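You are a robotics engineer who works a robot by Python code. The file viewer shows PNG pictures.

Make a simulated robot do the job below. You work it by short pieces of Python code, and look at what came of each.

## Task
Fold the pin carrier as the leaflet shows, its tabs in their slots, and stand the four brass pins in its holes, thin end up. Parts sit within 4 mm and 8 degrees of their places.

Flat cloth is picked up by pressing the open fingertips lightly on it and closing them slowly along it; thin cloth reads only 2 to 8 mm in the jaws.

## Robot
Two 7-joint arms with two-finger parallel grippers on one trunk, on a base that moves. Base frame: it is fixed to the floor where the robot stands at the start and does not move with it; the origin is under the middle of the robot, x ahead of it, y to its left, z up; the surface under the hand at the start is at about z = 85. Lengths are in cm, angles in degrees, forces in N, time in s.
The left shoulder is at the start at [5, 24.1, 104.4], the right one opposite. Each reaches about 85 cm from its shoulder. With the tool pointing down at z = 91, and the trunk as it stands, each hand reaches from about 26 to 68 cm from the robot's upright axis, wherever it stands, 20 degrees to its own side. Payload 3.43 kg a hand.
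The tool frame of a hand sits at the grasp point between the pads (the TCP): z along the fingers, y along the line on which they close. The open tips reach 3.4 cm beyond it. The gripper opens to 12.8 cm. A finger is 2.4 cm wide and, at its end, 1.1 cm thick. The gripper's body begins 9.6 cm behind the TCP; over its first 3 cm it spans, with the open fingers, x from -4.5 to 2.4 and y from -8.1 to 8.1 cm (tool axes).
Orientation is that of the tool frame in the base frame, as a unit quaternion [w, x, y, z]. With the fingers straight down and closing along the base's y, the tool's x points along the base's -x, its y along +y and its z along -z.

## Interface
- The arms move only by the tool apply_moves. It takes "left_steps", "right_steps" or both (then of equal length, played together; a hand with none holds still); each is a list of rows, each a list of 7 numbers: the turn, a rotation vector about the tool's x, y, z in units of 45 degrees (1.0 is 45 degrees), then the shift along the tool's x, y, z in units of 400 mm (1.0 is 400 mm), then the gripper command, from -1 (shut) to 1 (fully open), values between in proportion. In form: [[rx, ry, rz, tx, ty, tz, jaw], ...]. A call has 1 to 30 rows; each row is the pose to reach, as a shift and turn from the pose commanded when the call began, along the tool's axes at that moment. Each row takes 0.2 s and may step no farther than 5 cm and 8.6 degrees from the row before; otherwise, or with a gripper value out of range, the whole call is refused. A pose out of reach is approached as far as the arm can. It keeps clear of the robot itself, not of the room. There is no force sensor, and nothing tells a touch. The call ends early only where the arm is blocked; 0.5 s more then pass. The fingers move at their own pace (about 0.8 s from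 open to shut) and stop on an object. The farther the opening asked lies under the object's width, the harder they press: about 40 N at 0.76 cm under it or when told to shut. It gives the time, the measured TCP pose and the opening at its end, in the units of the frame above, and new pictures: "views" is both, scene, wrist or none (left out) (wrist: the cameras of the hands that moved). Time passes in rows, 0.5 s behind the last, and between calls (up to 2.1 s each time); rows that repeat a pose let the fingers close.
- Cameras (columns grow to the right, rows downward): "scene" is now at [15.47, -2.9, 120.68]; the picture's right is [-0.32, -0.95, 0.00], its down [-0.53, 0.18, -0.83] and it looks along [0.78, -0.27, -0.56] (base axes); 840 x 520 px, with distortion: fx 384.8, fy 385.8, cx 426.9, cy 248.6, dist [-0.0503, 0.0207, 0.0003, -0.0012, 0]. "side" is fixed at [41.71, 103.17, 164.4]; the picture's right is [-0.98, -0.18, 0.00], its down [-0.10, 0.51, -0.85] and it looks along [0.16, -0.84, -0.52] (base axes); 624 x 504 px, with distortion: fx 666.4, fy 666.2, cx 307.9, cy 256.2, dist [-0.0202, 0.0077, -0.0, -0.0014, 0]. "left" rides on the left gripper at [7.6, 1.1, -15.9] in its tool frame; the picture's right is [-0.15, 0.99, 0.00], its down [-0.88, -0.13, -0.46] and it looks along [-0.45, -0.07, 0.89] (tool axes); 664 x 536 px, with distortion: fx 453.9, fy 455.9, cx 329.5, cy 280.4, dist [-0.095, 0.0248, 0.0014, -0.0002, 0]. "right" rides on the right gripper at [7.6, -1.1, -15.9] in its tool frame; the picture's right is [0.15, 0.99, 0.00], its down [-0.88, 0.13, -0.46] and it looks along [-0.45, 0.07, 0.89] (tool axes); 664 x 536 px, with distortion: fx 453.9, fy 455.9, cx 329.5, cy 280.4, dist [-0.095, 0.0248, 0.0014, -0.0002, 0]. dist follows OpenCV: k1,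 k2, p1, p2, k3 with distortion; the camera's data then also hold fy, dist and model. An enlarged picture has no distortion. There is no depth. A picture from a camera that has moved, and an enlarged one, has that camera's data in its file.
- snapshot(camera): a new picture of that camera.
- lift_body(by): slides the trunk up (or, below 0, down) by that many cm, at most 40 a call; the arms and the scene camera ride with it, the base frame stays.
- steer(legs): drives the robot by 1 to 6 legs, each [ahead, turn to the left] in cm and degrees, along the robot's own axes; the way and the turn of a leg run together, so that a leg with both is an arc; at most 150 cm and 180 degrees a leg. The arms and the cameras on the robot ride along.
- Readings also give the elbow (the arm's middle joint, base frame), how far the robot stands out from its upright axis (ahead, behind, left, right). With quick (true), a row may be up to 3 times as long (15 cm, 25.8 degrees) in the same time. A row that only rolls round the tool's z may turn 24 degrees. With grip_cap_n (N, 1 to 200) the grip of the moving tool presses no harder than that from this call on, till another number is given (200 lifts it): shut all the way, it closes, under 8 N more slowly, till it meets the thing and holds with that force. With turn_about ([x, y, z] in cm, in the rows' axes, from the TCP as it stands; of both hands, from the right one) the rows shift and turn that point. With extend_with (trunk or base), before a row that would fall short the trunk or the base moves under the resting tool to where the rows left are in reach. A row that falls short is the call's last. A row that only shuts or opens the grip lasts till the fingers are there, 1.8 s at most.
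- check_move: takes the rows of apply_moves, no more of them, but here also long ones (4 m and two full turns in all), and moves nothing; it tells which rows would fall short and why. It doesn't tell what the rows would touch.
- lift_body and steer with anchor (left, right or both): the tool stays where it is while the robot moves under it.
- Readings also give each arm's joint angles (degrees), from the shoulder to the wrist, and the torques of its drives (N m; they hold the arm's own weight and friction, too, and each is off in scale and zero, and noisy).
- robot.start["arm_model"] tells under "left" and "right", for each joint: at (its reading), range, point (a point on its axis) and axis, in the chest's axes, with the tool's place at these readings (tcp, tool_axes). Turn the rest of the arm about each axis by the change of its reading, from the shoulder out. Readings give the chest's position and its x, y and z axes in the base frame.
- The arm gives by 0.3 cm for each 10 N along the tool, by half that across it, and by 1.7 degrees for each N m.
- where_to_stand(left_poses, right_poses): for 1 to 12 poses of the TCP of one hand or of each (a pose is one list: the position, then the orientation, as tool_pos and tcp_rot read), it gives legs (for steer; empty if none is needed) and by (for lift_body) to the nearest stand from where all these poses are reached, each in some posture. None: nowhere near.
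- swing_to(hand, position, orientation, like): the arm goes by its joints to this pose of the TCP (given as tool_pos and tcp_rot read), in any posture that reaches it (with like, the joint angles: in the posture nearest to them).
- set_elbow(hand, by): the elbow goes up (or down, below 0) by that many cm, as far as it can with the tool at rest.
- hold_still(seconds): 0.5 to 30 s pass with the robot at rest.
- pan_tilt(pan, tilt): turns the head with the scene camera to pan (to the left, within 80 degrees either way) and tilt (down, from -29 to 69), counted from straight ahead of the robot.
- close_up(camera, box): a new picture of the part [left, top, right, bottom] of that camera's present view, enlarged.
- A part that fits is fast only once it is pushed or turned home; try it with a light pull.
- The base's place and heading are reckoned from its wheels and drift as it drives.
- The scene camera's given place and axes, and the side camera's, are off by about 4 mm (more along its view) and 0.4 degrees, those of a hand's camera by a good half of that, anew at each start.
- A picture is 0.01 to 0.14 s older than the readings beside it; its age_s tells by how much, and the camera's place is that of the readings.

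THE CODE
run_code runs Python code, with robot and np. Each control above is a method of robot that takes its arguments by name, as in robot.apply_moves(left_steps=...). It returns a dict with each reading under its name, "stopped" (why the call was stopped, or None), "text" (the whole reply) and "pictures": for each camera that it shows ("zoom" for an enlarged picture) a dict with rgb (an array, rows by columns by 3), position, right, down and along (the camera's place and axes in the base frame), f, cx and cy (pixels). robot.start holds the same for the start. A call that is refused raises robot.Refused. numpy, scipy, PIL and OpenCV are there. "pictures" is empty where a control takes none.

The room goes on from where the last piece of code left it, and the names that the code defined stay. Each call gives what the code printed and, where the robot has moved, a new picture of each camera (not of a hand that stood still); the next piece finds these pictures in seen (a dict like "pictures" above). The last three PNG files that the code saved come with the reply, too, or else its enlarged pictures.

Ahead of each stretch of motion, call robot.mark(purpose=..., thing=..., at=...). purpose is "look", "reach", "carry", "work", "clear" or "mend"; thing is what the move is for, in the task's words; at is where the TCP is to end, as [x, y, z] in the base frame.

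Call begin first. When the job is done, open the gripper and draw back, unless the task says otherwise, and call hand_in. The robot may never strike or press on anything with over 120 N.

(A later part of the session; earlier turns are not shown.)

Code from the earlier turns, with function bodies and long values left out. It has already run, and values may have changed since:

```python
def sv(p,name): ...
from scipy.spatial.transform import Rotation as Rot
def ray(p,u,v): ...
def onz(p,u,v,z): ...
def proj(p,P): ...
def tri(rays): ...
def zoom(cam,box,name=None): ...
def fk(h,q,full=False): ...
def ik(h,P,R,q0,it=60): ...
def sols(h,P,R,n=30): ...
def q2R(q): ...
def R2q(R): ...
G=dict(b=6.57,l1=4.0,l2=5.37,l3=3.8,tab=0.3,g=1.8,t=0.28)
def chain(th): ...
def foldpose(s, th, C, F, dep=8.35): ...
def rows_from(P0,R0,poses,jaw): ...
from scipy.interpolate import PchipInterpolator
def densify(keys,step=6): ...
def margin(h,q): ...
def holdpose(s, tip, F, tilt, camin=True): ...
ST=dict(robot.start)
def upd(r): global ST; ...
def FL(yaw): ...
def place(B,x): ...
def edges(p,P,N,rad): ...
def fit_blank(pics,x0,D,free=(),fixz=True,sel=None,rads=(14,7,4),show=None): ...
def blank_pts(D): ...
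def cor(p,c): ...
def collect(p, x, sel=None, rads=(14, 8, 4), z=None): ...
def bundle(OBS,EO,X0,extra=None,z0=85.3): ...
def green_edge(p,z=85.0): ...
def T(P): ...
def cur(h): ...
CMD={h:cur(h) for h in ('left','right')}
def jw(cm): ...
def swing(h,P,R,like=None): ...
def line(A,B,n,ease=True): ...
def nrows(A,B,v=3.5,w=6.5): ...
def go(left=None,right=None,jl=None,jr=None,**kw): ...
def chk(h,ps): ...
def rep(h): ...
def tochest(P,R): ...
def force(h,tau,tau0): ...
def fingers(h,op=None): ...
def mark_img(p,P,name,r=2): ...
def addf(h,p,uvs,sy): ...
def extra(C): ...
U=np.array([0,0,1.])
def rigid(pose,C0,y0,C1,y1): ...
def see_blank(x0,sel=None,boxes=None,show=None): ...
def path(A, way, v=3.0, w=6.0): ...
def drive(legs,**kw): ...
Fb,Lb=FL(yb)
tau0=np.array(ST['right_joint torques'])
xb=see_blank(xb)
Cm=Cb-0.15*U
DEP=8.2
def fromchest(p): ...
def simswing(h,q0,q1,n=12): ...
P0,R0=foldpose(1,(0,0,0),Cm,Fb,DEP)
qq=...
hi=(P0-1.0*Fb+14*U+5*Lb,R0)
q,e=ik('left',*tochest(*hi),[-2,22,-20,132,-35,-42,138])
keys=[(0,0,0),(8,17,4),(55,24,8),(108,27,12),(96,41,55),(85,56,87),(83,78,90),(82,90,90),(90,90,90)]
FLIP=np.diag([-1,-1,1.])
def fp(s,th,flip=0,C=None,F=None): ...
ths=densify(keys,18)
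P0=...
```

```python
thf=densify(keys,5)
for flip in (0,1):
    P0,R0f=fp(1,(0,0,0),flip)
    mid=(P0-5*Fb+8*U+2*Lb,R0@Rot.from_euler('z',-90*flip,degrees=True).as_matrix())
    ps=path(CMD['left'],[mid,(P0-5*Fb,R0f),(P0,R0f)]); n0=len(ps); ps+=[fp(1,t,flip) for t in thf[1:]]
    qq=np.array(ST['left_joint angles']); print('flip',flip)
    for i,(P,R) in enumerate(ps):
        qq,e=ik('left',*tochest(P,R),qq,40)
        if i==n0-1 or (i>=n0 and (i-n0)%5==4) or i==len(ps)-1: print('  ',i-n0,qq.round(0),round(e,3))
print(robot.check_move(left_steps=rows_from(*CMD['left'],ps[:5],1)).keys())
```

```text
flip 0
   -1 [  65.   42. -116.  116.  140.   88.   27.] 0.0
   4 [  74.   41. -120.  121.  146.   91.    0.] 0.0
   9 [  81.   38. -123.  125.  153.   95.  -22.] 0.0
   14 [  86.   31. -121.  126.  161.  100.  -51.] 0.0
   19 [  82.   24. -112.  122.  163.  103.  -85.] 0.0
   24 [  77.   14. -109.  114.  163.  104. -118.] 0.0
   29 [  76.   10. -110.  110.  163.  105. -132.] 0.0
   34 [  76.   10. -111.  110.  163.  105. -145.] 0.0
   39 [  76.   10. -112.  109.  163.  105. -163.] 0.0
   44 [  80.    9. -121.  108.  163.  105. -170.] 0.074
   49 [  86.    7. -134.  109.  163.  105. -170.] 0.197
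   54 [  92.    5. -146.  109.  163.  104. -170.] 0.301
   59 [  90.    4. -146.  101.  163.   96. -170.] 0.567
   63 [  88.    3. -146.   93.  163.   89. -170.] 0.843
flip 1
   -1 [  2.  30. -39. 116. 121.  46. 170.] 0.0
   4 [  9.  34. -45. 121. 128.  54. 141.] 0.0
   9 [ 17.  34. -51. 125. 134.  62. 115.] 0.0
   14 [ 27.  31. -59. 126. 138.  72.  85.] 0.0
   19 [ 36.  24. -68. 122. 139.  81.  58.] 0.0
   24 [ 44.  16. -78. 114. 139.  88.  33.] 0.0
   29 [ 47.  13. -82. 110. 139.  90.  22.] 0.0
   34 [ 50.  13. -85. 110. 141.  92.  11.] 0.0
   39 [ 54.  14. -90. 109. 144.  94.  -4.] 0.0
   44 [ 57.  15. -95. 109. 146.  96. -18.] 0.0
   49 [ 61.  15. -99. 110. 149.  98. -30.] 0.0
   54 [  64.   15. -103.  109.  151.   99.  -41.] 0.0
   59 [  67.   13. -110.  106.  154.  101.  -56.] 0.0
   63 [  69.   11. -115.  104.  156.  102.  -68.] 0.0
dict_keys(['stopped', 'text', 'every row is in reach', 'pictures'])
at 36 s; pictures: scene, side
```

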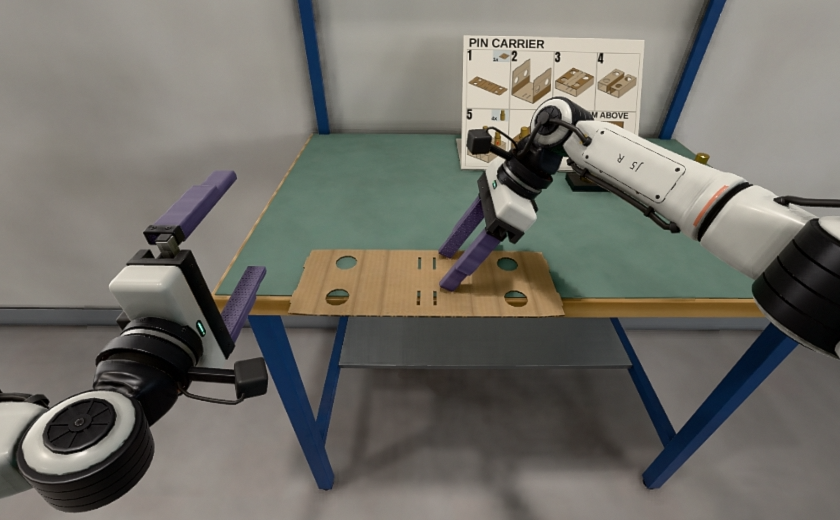

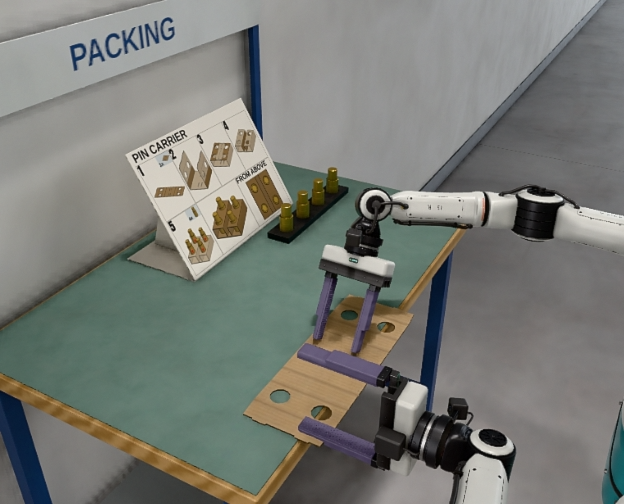

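```python
P0,R0f=fp(1,(0,0,0),1)
Rz=lambda a:Rot.from_euler('z',a,degrees=True).as_matrix()
ps=path(CMD['left'],[(P0-3.8*Fb+6*U+2*Lb,R0@Rz(-90)),(P0-4.5*Fb,R0@Rz(-179))],w=6.8)
print(len(ps),chk('left',ps))
r=go(left=ps,jl=np.interp(np.arange(len(ps)),[0,10],[1,jw(2.5)])); rep('left'); rep('right')
```

```text
28 every row is in reach
left T [34.6  45.1  85.24] err [ 0.07 -0.03  0.09] rot [ 0.2 -0.2  0.3] open 2.52 
   q [-1.2, 36.0, -44.8, 123.7, 118.2, 53.3, 171.9] tau [3.83, 2.73, 3.2, 6.31, -0.73, -0.03, 0.09] chest z 110.27
right T [48.73 22.45 88.79] err [ 0.11 -0.02  0.65] rot [-0.2  0.2  0.2] open 6.84 
   q [84.6, 15.7, -78.9, 46.9, -74.2, 78.1, -61.2] tau [12.56, -0.87, 3.15, 1.28, -0.13, -0.24, 0.0] chest z 110.27
at 42 s; pictures: scene, left, side
```

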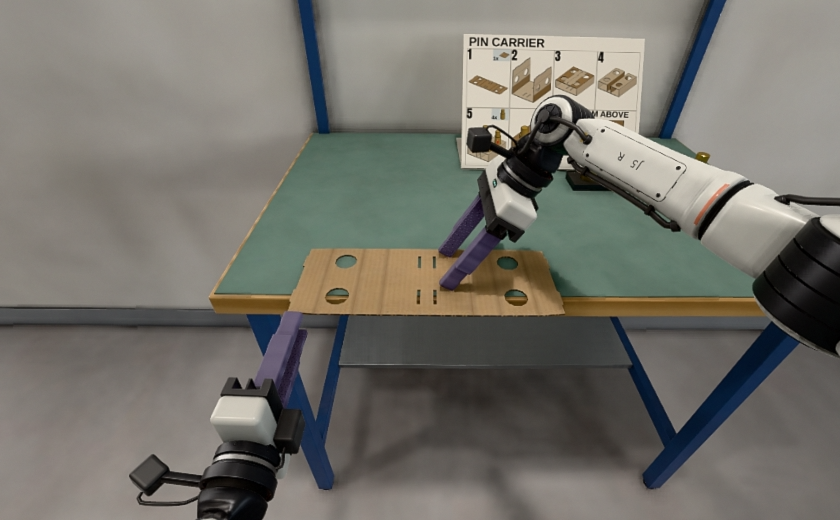

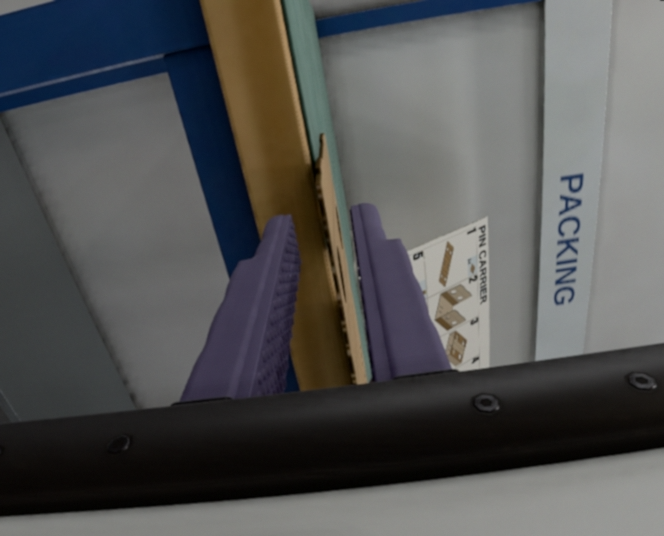

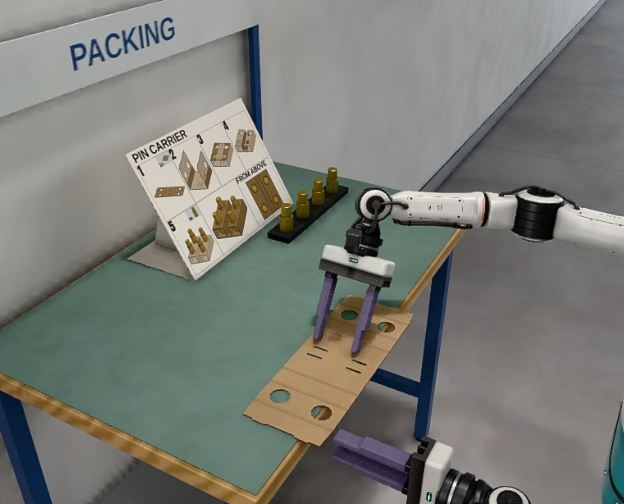

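```python
xb=see_blank(xb); print(T(xb[:3]),xb[3])
def outline(x,dz=0):
    B=np.array([(u,v,0,0) for u,v in [(19.85,-7.2),(16,-7.5),(10.6,-7.5),(6.6,-7.5),(0,-7.5),(19.85,7.2),(20.15,-5.3),(20.15,-2.7)]]); return place(B,x)[0]+dz*U
p=cor(zoom('left',[260,120,420,300]),'left'); mark_img(p,np.vstack([fingers('left'),outline(xb),outline(xb,-0.3)]),'z0.png'); pl=p
p=cor(zoom('scene',[260,285,340,345]),'scene'); mark_img(p,np.vstack([fingers('left'),outline(xb)]),'z1.png')
p=cor(zoom('side',[290,400,380,475]),'side'); mark_img(p,np.vstack([fingers('left'),outline(xb)]),'z2.png')
```

```text
fit [ 53.41  10.35  85.3  -19.35] n 265 med 0.3 {}
[47.12 27.19 85.3 ] -19.34538550875422
at 42 s; pictures: z0.png, z1.png, z2.png
```

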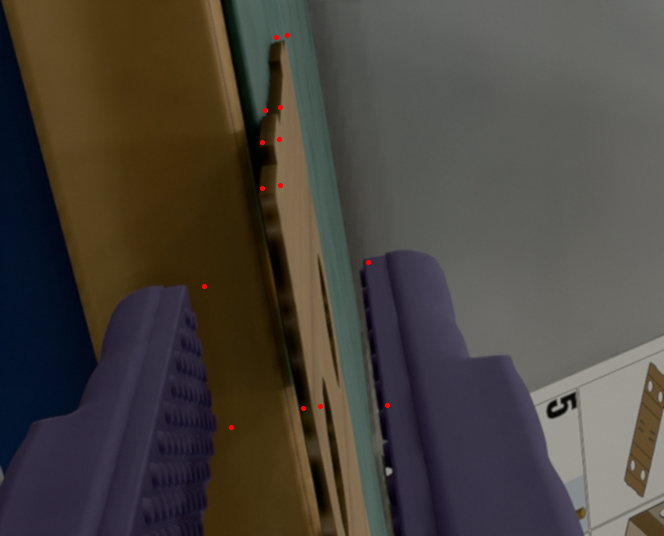

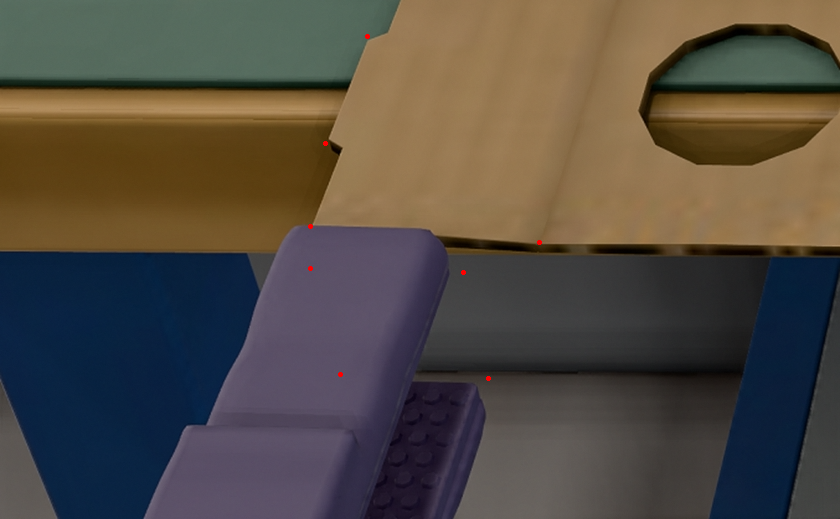

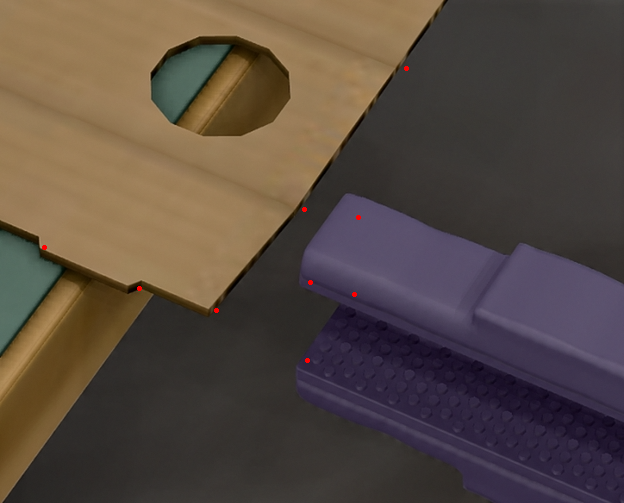

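```python
Cb=np.array(xb[:3]); yb=xb[3]; Fb,Lb=FL(yb); Cm=Cb-0.15*U-0.15*Lb
P0,R0f=fp(1,(0,0,0),1)
ps=line(CMD['left'],(P0,R0f),5)
pr=line(CMD['right'],(CMD['right'][0]-0.35*U,CMD['right'][1]),5)
r=go(left=ps,right=pr); rep('left')
r=go(left=[(P0,R0f)],jl=-1,grip_cap_n=15); rep('left'); rep('right'); print(force('right',ST['right_joint torques'],tau0))
xb2=see_blank(xb); print(T(xb2[:3]),xb2[3])
p=cor(zoom('left',[260,120,420,300]),'left'); mark_img(p,np.vstack([fingers('left'),outline(xb),outline(xb,-0.3)]),'z0.png')
p=cor(zoom('scene',[265,270,345,330]),'scene'); mark_img(p,np.vstack([fingers('left'),outline(xb)]),'z1.png')
p=cor(zoom('side',[280,390,370,465]),'side'); mark_img(p,np.vstack([fingers('left'),outline(xb)]),'z2.png')
```

```text
left T [39.04 44.96 85.13] err [ 0.02 -0.03 -0.02] rot [-0.2 -0.3 -0. ] open 2.52 
   q [0.1, 27.4, -36.4, 116.8, 121.7, 43.7, 167.0] tau [4.82, 1.08, 3.0, 6.27, -0.55, -0.15, -0.01] chest z 110.28
left T [39.02 44.92 85.1 ] err [ 0.   -0.07 -0.05] rot [-0.2 -0.3 -0. ] open 0.21 
   q [0.1, 27.3, -36.4, 116.8, 121.6, 43.7, 167.0] tau [5.02, 1.47, 3.22, 6.15, -0.53, -0.18, -0.05] chest z 110.28
right T [48.72 22.43 88.78] err [ 0.1  -0.03  0.99] rot [-0.2  0.5  0.1] open 6.84 
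   q [84.4, 15.7, -78.8, 46.7, -74.1, 78.0, -61.4] tau [9.48, -0.84, 1.05, 0.49, -0.93, 0.07, -0.07] chest z 110.28
[  1.6   2.4 -13.7]
fit [ 53.42  10.35  85.3  -19.35] n 261 med 0.34 {}
[47.13 27.2  85.3 ] -19.353250964898294
at 45 s; pictures: scene, left, side, z0.png, z1.png, z2.png
```

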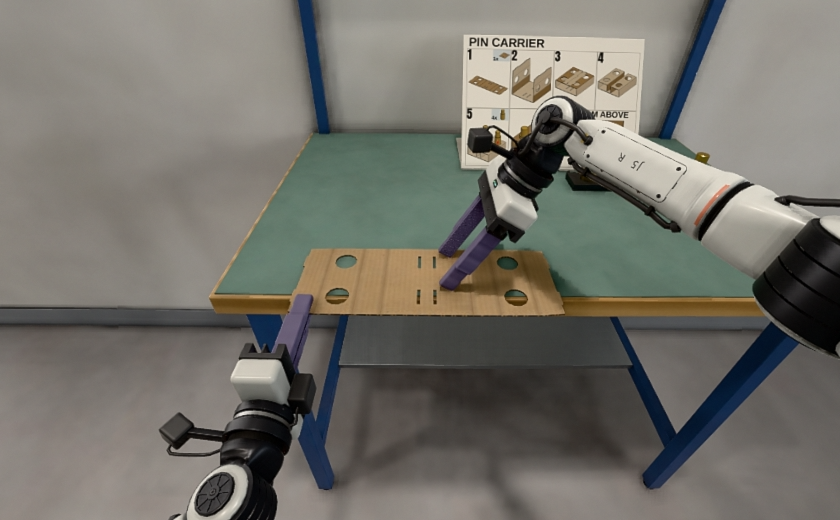

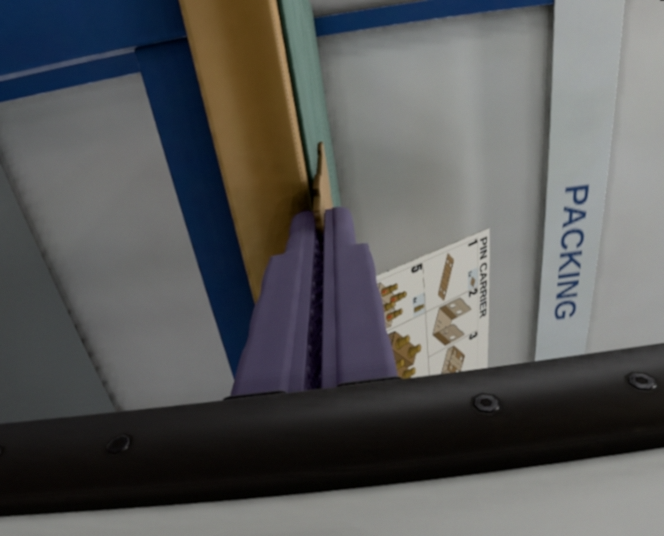

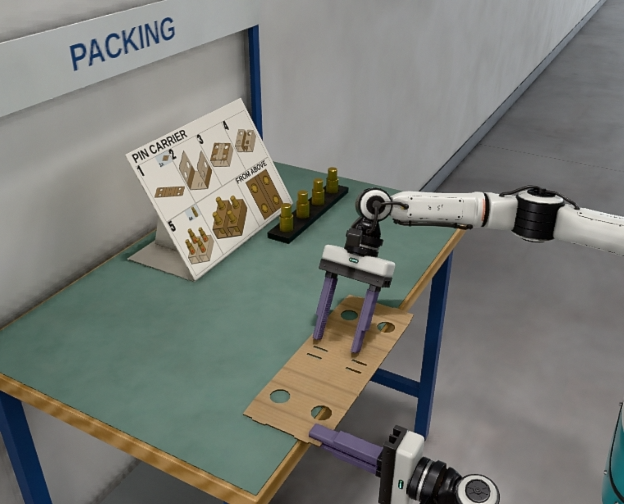

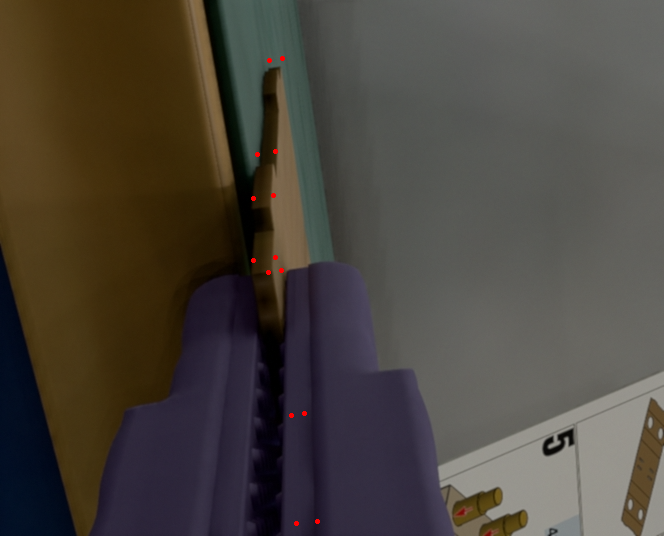

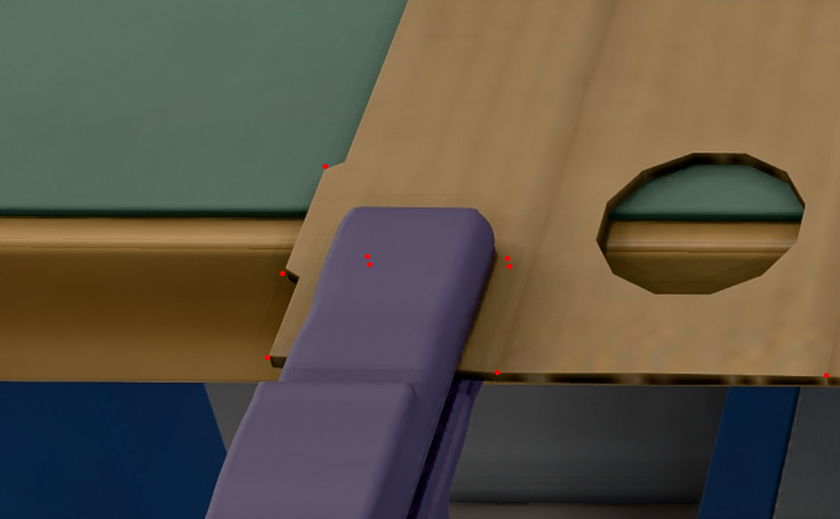

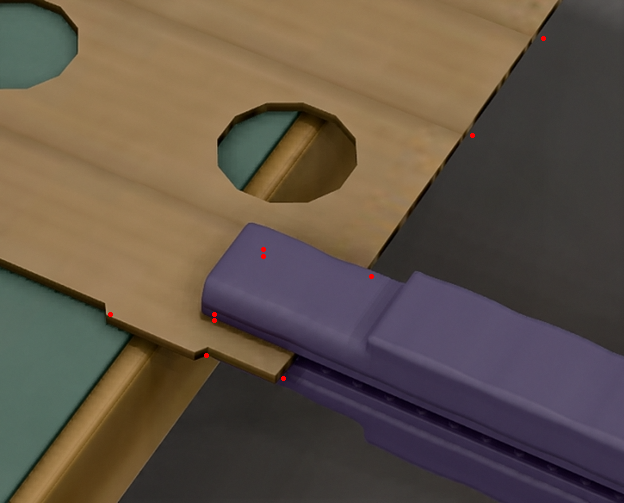

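```python
def wing_pts(s,th,C,F,side=0):
    L=np.cross(U,F); h1,h2,h3,h4,_,e=chain(th); out=[]
    for v in(-1,1):
        for h,w in((h1,7.5),(h2,7.5),(h3,7.5),(h4,7.2),(h4+0.3*e,5.3),(h4+0.3*e,2.7)): out.append(C+s*h[0]*L+h[1]*U+v*w*F)
    return np.array(out)
def slot_pts(C,F):
    L=np.cross(U,F); return np.array([C+0.15*U+(s*1.2+e*.245)*L+v*F for s in(1,-1) for e in(1,-1) for v in(-5.5,-2.5,2.5,5.5)])
def autozoom(cam,P,name,pad=12,dots=True):
    sc=cor(robot.snapshot(camera=cam)['pictures'][cam],cam); a=proj(sc,P); H,W=sc['rgb'].shape[:2]
    lo=np.clip(a.min(0)-pad,0,[W-20,H-20]); hi=np.clip(a.max(0)+pad,lo+15,[W,H])
    p=cor(zoom(cam,[int(v) for v in (*lo,*hi)]),cam)
    if name: mark_img(p,P,name) if dots else sv(p,name)
    return p
K=np.array(keys,float); dK=np.r_[0,np.cumsum(np.abs(np.diff(K,axis=0)).sum(1))]; fK=PchipInterpolator(dK,K)
def seg(d0,d1,step=5.5):
    n=int(np.ceil((d1-d0)/step))+1; t=np.arange(1,n+1)/n; t=0.6*t+0.4*(3*t*t-2*t**3); return fK(d0+(d1-d0)*t)
print(dK)
th=seg(0,dK[2]); ps=[fp(1,t,1) for t in th]; print(len(ps),chk('left',ps))
robot.mark(purpose='work',thing='left wing of the pin carrier',at=[float(v) for v in fp(1,keys[-1],1)[0]])
r=go(left=ps); rep('left'); rep('right')
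W=np.vstack([wing_pts(1,th[-1],Cb-0.15*U,Fb),slot_pts(Cb-0.15*U,Fb)])
autozoom('scene',W,'z0.png'); autozoom('side',W,'z1.png');
```

```text
[  0.  29.  87. 147. 216. 274. 301. 314. 322.]
17 every row is in reach
left T [38.95 37.09 95.7 ] err [-0.02 -0.02  0.08] rot [ 0.2 -0.1 -0.2] open 0.21 
   q [27.3, 25.2, -58.3, 125.2, 137.3, 73.9, 68.8] tau [6.77, -0.85, 4.3, 5.94, -0.91, -0.4, -0.04] chest z 110.33
right T [48.73 22.47 88.78] err [0.11 0.01 0.99] rot [-0.1  0.5 -0. ] open 6.84 
   q [84.3, 15.7, -78.8, 46.7, -74.1, 77.9, -61.6] tau [9.46, -0.21, 0.84, 0.66, -1.04, 0.14, 0.0] chest z 110.33
at 49 s; pictures: scene, left, side, z0.png, z1.png
```

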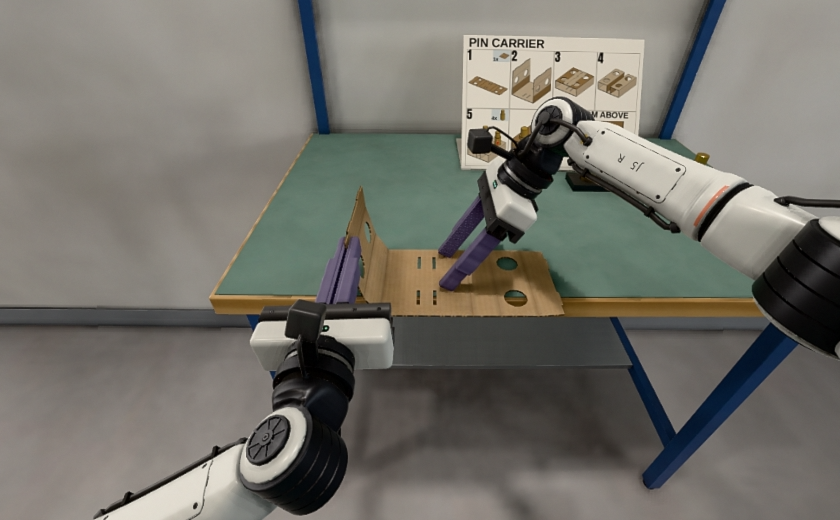

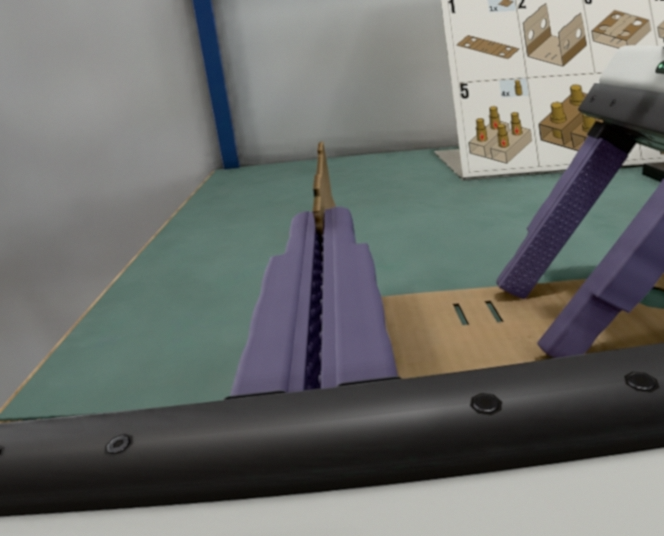

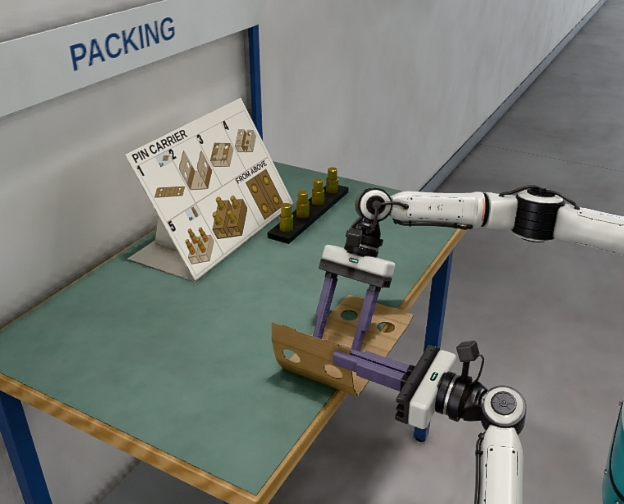

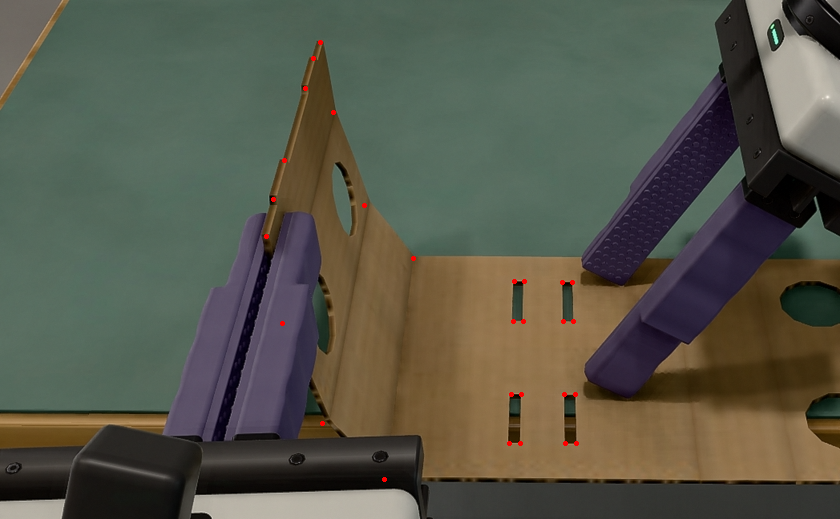

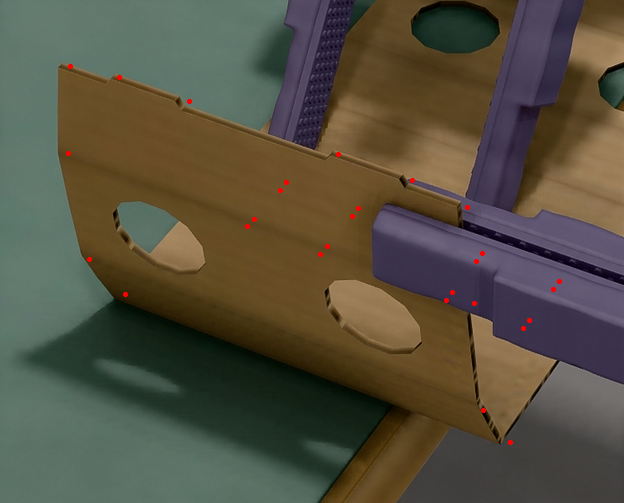

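```python
th=seg(dK[2],dK[4],5.5); ps=[fp(1,t,1) for t in th]
th2=seg(dK[4],dK[7],5.0); ps2=[fp(1,t,1) for t in th2]
print(len(ps),chk('left',ps),len(ps2))
r=go(left=ps); rep('left')
if not r['stopped']:
    W=np.vstack([wing_pts(1,th[-1],Cb-0.15*U,Fb),slot_pts(Cb-0.15*U,Fb)]); autozoom('scene',W,'z0.png')
    print(chk('left',ps2+[fp(1,(90,90,90),1)]))
```

```text
25 every row is in reach 21
left T [38.89 27.33 92.56] err [-0.03 -0.13  0.14] rot [0.2 0.  0.1] open 0.21 
   q [51.8, 14.0, -88.7, 109.3, 142.0, 93.0, -16.3] tau [7.98, -0.78, 5.41, 2.91, -0.38, 0.37, -0.09] chest z 110.28
every row is in reach
at 54 s; pictures: scene, left, side, z0.png
```

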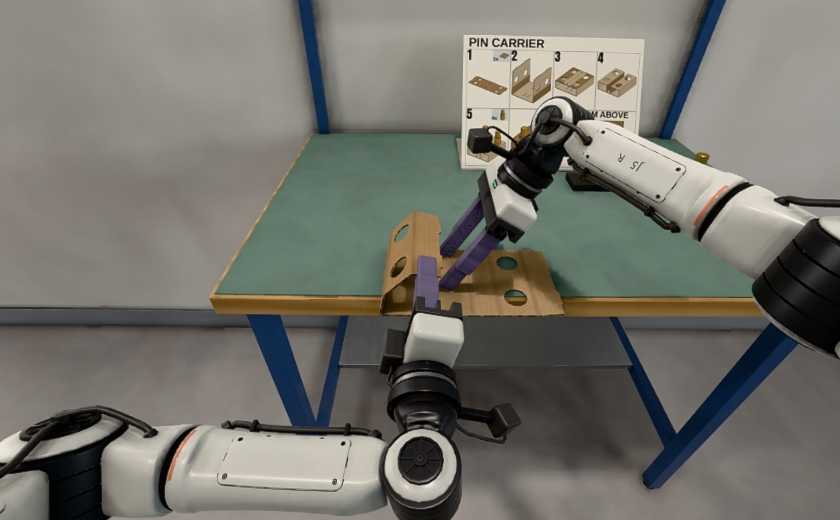

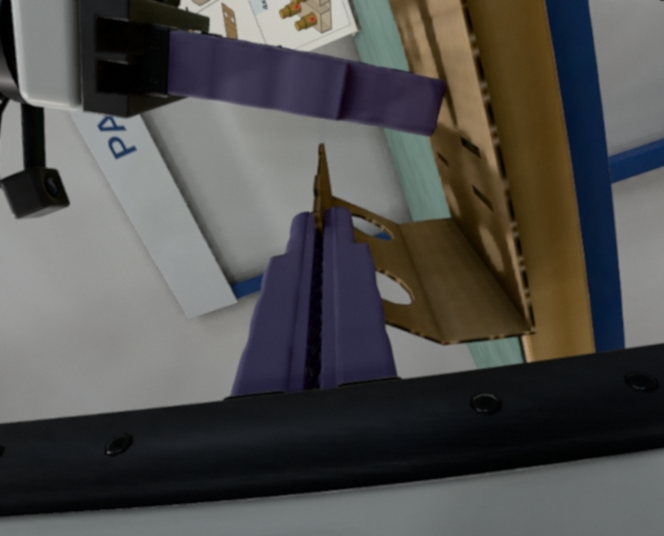

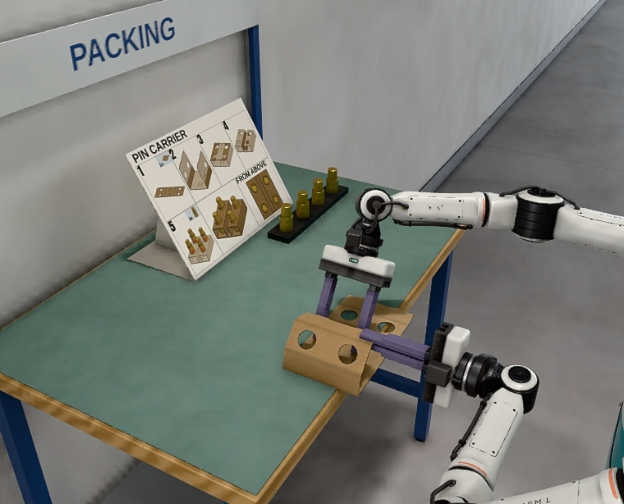

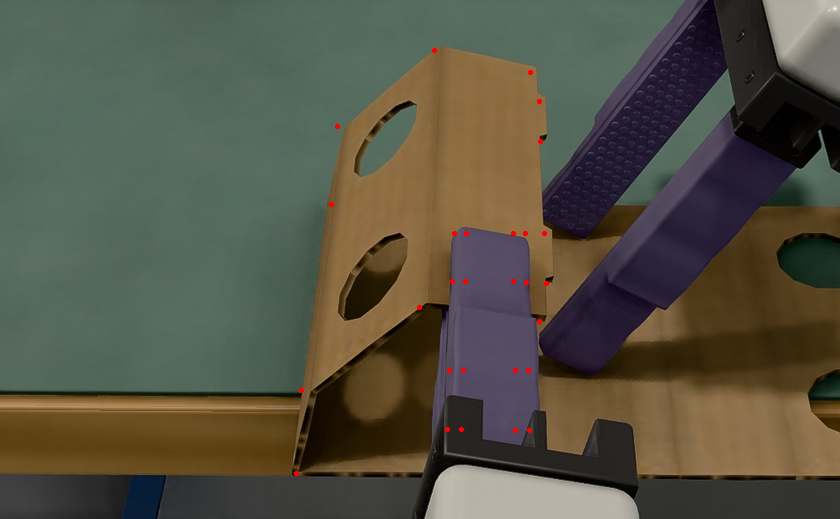

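```python
Cm=Cb-0.15*U-0.03*Lb
ps2=[fp(1,t,1) for t in th2]
r=go(left=ps2); rep('left'); rep('right')
W=np.vstack([wing_pts(1,th2[-1],Cb-0.15*U,Fb),slot_pts(Cb-0.15*U,Fb)]); p1=autozoom('scene',W,'z0.png')
S=slot_pts(Cb-0.15*U,Fb)
p2=autozoom('right',S[[2,3,6,7]],'z1.png',pad=30,dots=False); p3=autozoom('right',S[[0,1,4,5]],'z2.png',pad=30,dots=False)
```

```text
left T [38.92 28.83 88.01] err [-0.01  0.08  0.03] rot [0.1 0.1 0.1] open 0.21 
   q [52.3, 16.4, -95.5, 106.0, 141.0, 92.6, -77.6] tau [8.36, -1.33, 5.71, 2.78, -0.46, 0.42, 0.03] chest z 110.29
right T [48.76 22.59 88.74] err [0.14 0.13 0.95] rot [-0.2  0.6  0.2] open 6.84 
   q [84.3, 15.7, -78.7, 46.8, -74.1, 77.9, -61.4] tau [9.53, -0.34, 0.95, -0.11, -1.11, 0.22, -0.13] chest z 110.29
at 59 s; pictures: scene, left, side, z0.png, z1.png, z2.png
```

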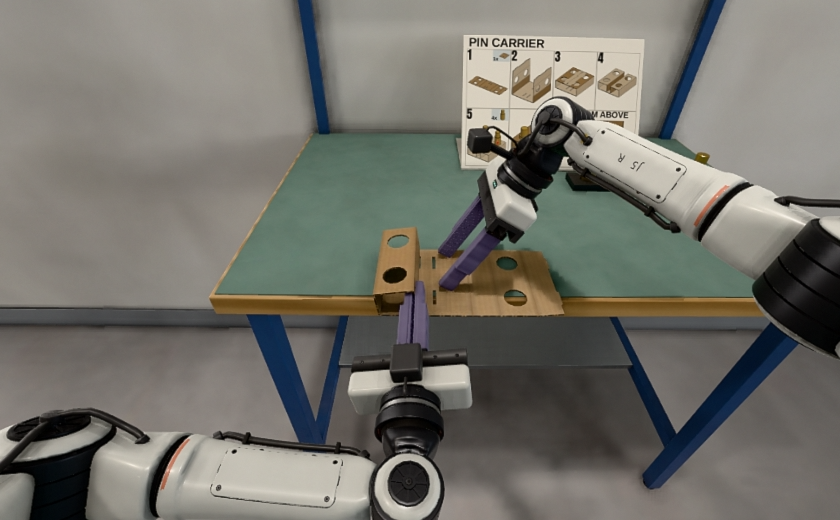

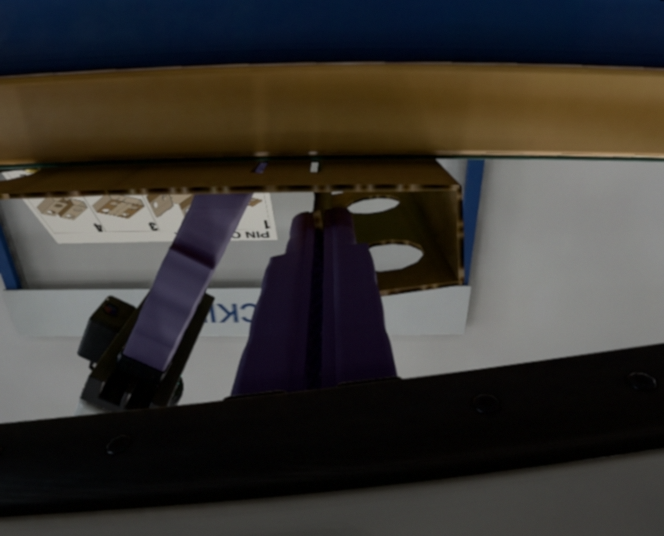

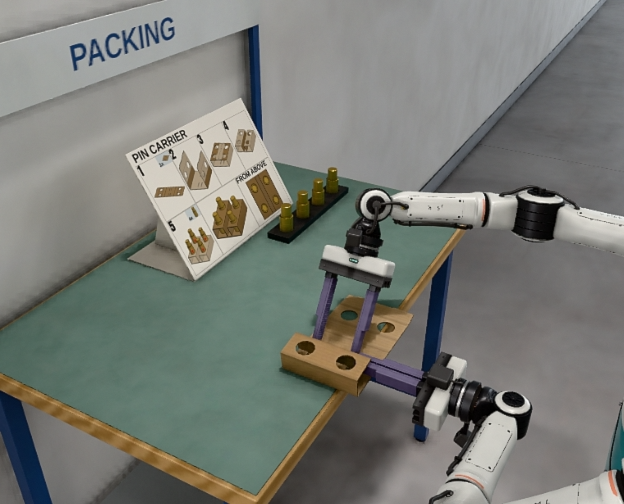

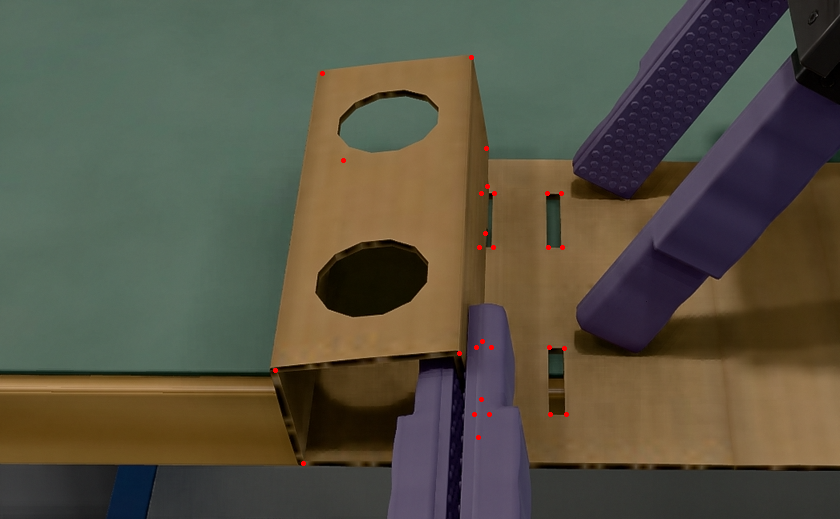

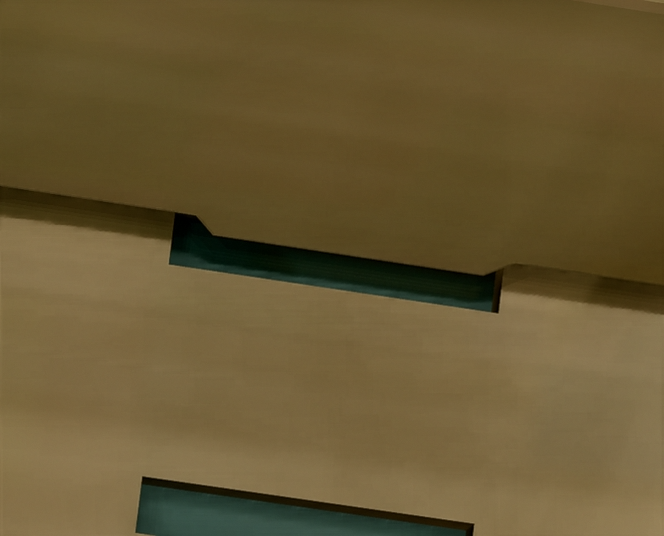

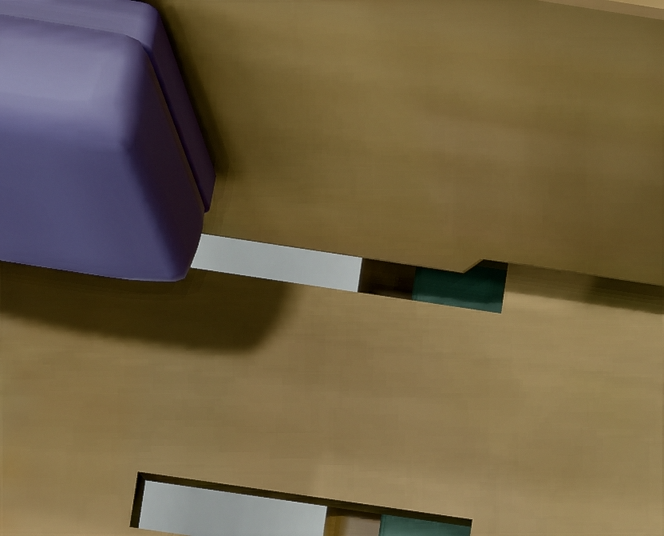

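```python
Cm=Cb-0.15*U-0.08*Lb
tl0=np.array(ST['left_joint torques'])
ps=[fp(1,(a,90,90),1) for a in (84,86,88,90)]; ps.append((ps[-1][0]-0.15*U,ps[-1][1]))
r=go(left=ps); rep('left'); rep('right'); print(force('left',ST['left_joint torques'],tl0))
W=np.vstack([wing_pts(1,(90,90,90),Cb-0.15*U,Fb),slot_pts(Cb-0.15*U,Fb)]); p1=autozoom('scene',W,'z0.png')
p2=autozoom('right',S[[2,3,6,7]],'z1.png',pad=30,dots=False); p3=zoom('left',[240,140,400,240],'z2.png')
```

```text
left T [38.94 28.54 87.18] err [0.01 0.18 0.08] rot [-0.2 -0.  -0.1] open 0.21 
   q [53.0, 15.3, -97.3, 104.3, 141.5, 93.3, -83.7] tau [7.06, -2.68, 4.44, 3.48, -0.5, -0.07, 0.06] chest z 110.29
right T [48.76 22.59 88.74] err [0.14 0.13 0.95] rot [-0.2  0.6  0.2] open 6.84 
   q [84.3, 15.7, -78.8, 46.8, -74.1, 77.9, -61.4] tau [9.52, -0.33, 0.96, 0.14, -1.09, 0.14, -0.1] chest z 110.29
[-2.8 -1.7 -1.2]
at 60 s; pictures: scene, left, side, z0.png, z1.png, z2.png
```

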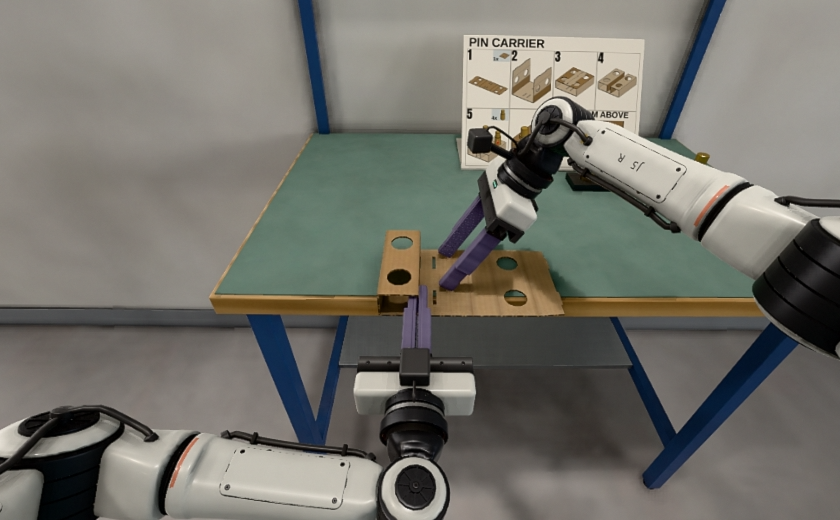

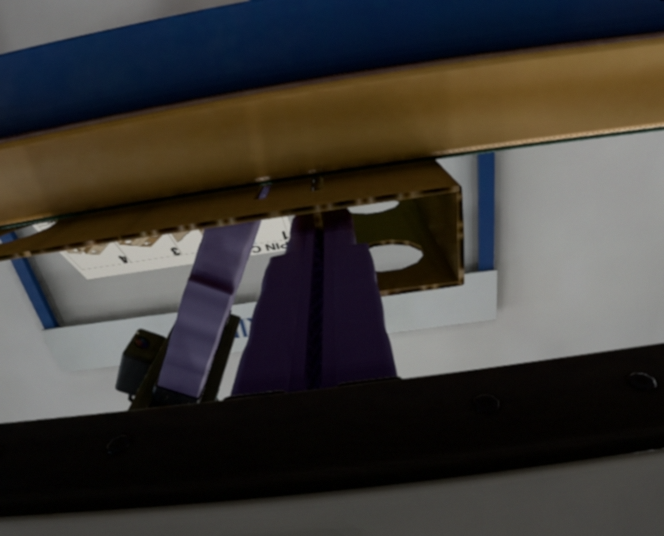

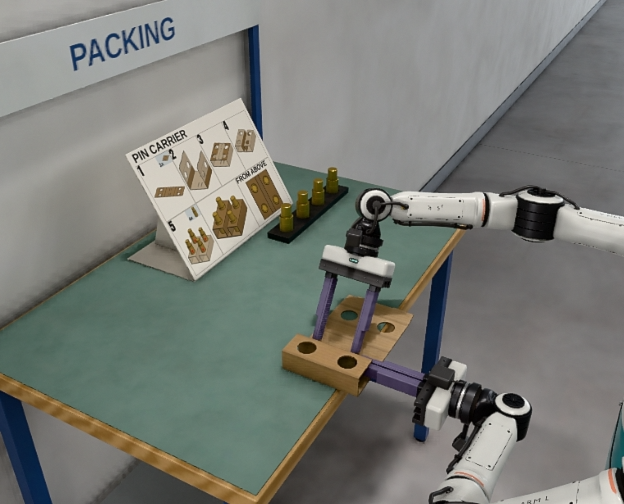

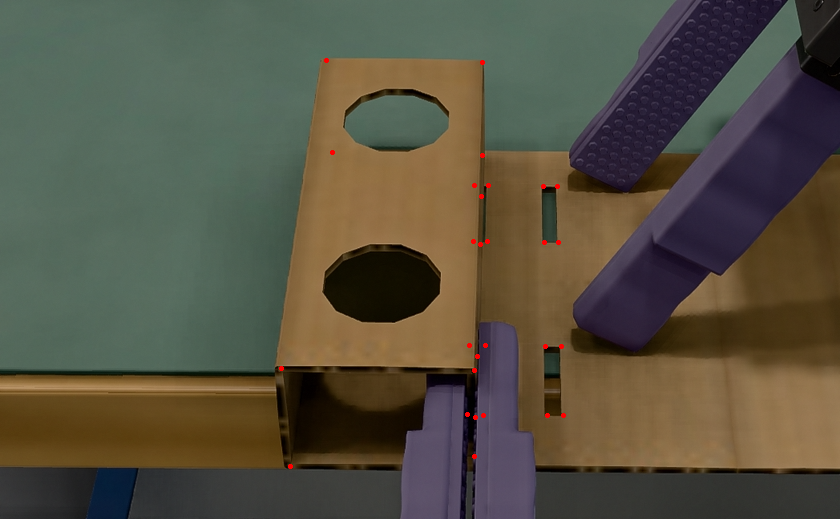

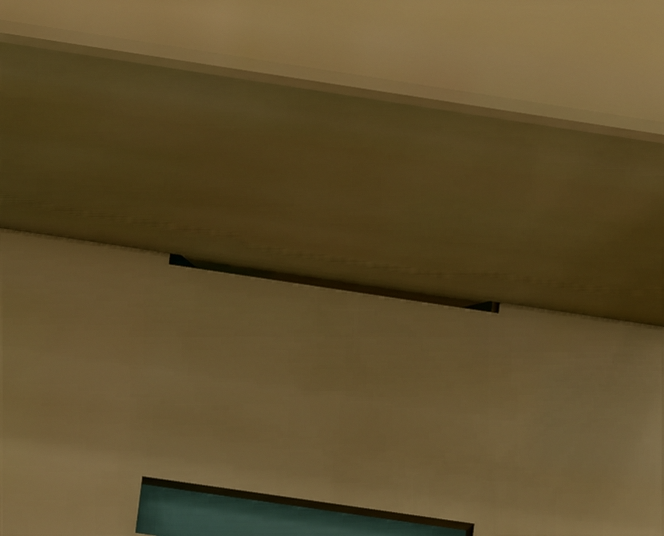

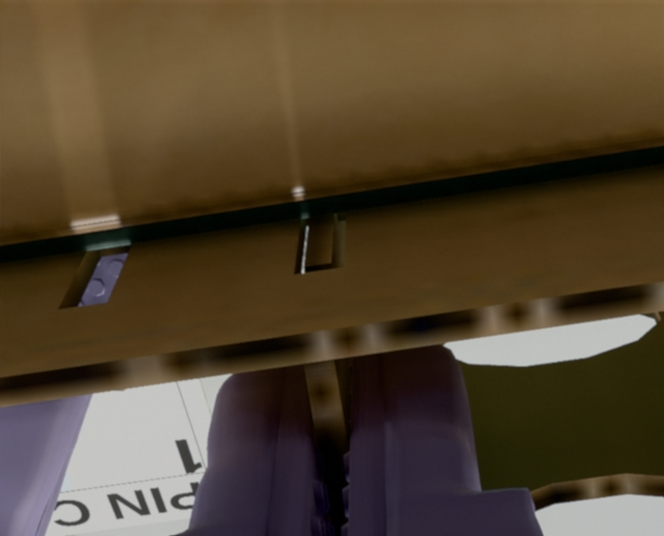

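```python
P,R=CMD['left']
r=go(left=[(P-0.2*U,R),(P-0.2*U,R)]); rep('left'); print(force('left',ST['left_joint torques'],tl0))
robot.mark(purpose='clear',thing='left wing of the pin carrier',at=[float(v) for v in P-5*Fb])
r=go(left=[(P-0.2*U,R)],jl=jw(1.8)); rep('left')
p1=autozoom('scene',W,'z0.png')
p2=autozoom('right',S[[2,3,6,7]],'z1.png',pad=30,dots=False); p3=zoom('left',[240,140,400,240],'z2.png')
```

```text
left T [38.93 28.52 87.14] err [0.01 0.17 0.24] rot [-0.1 -0.   0. ] open 0.21 
   q [52.9, 15.2, -97.3, 104.0, 141.4, 93.3, -83.7] tau [6.35, -2.48, 3.85, 3.1, 0.09, -0.38, 0.09] chest z 110.3
[-1.6 -2.5 -3.3]
left T [38.97 28.21 86.86] err [ 0.05 -0.14 -0.04] rot [-0.2  0.   0.1] open 1.82 
   q [52.7, 14.9, -97.5, 103.5, 141.1, 93.3, -83.4] tau [8.6, -2.59, 5.92, 3.55, -0.87, 0.07, 0.09] chest z 110.27
at 61 s; pictures: scene, left, side, z0.png, z1.png, z2.png
```

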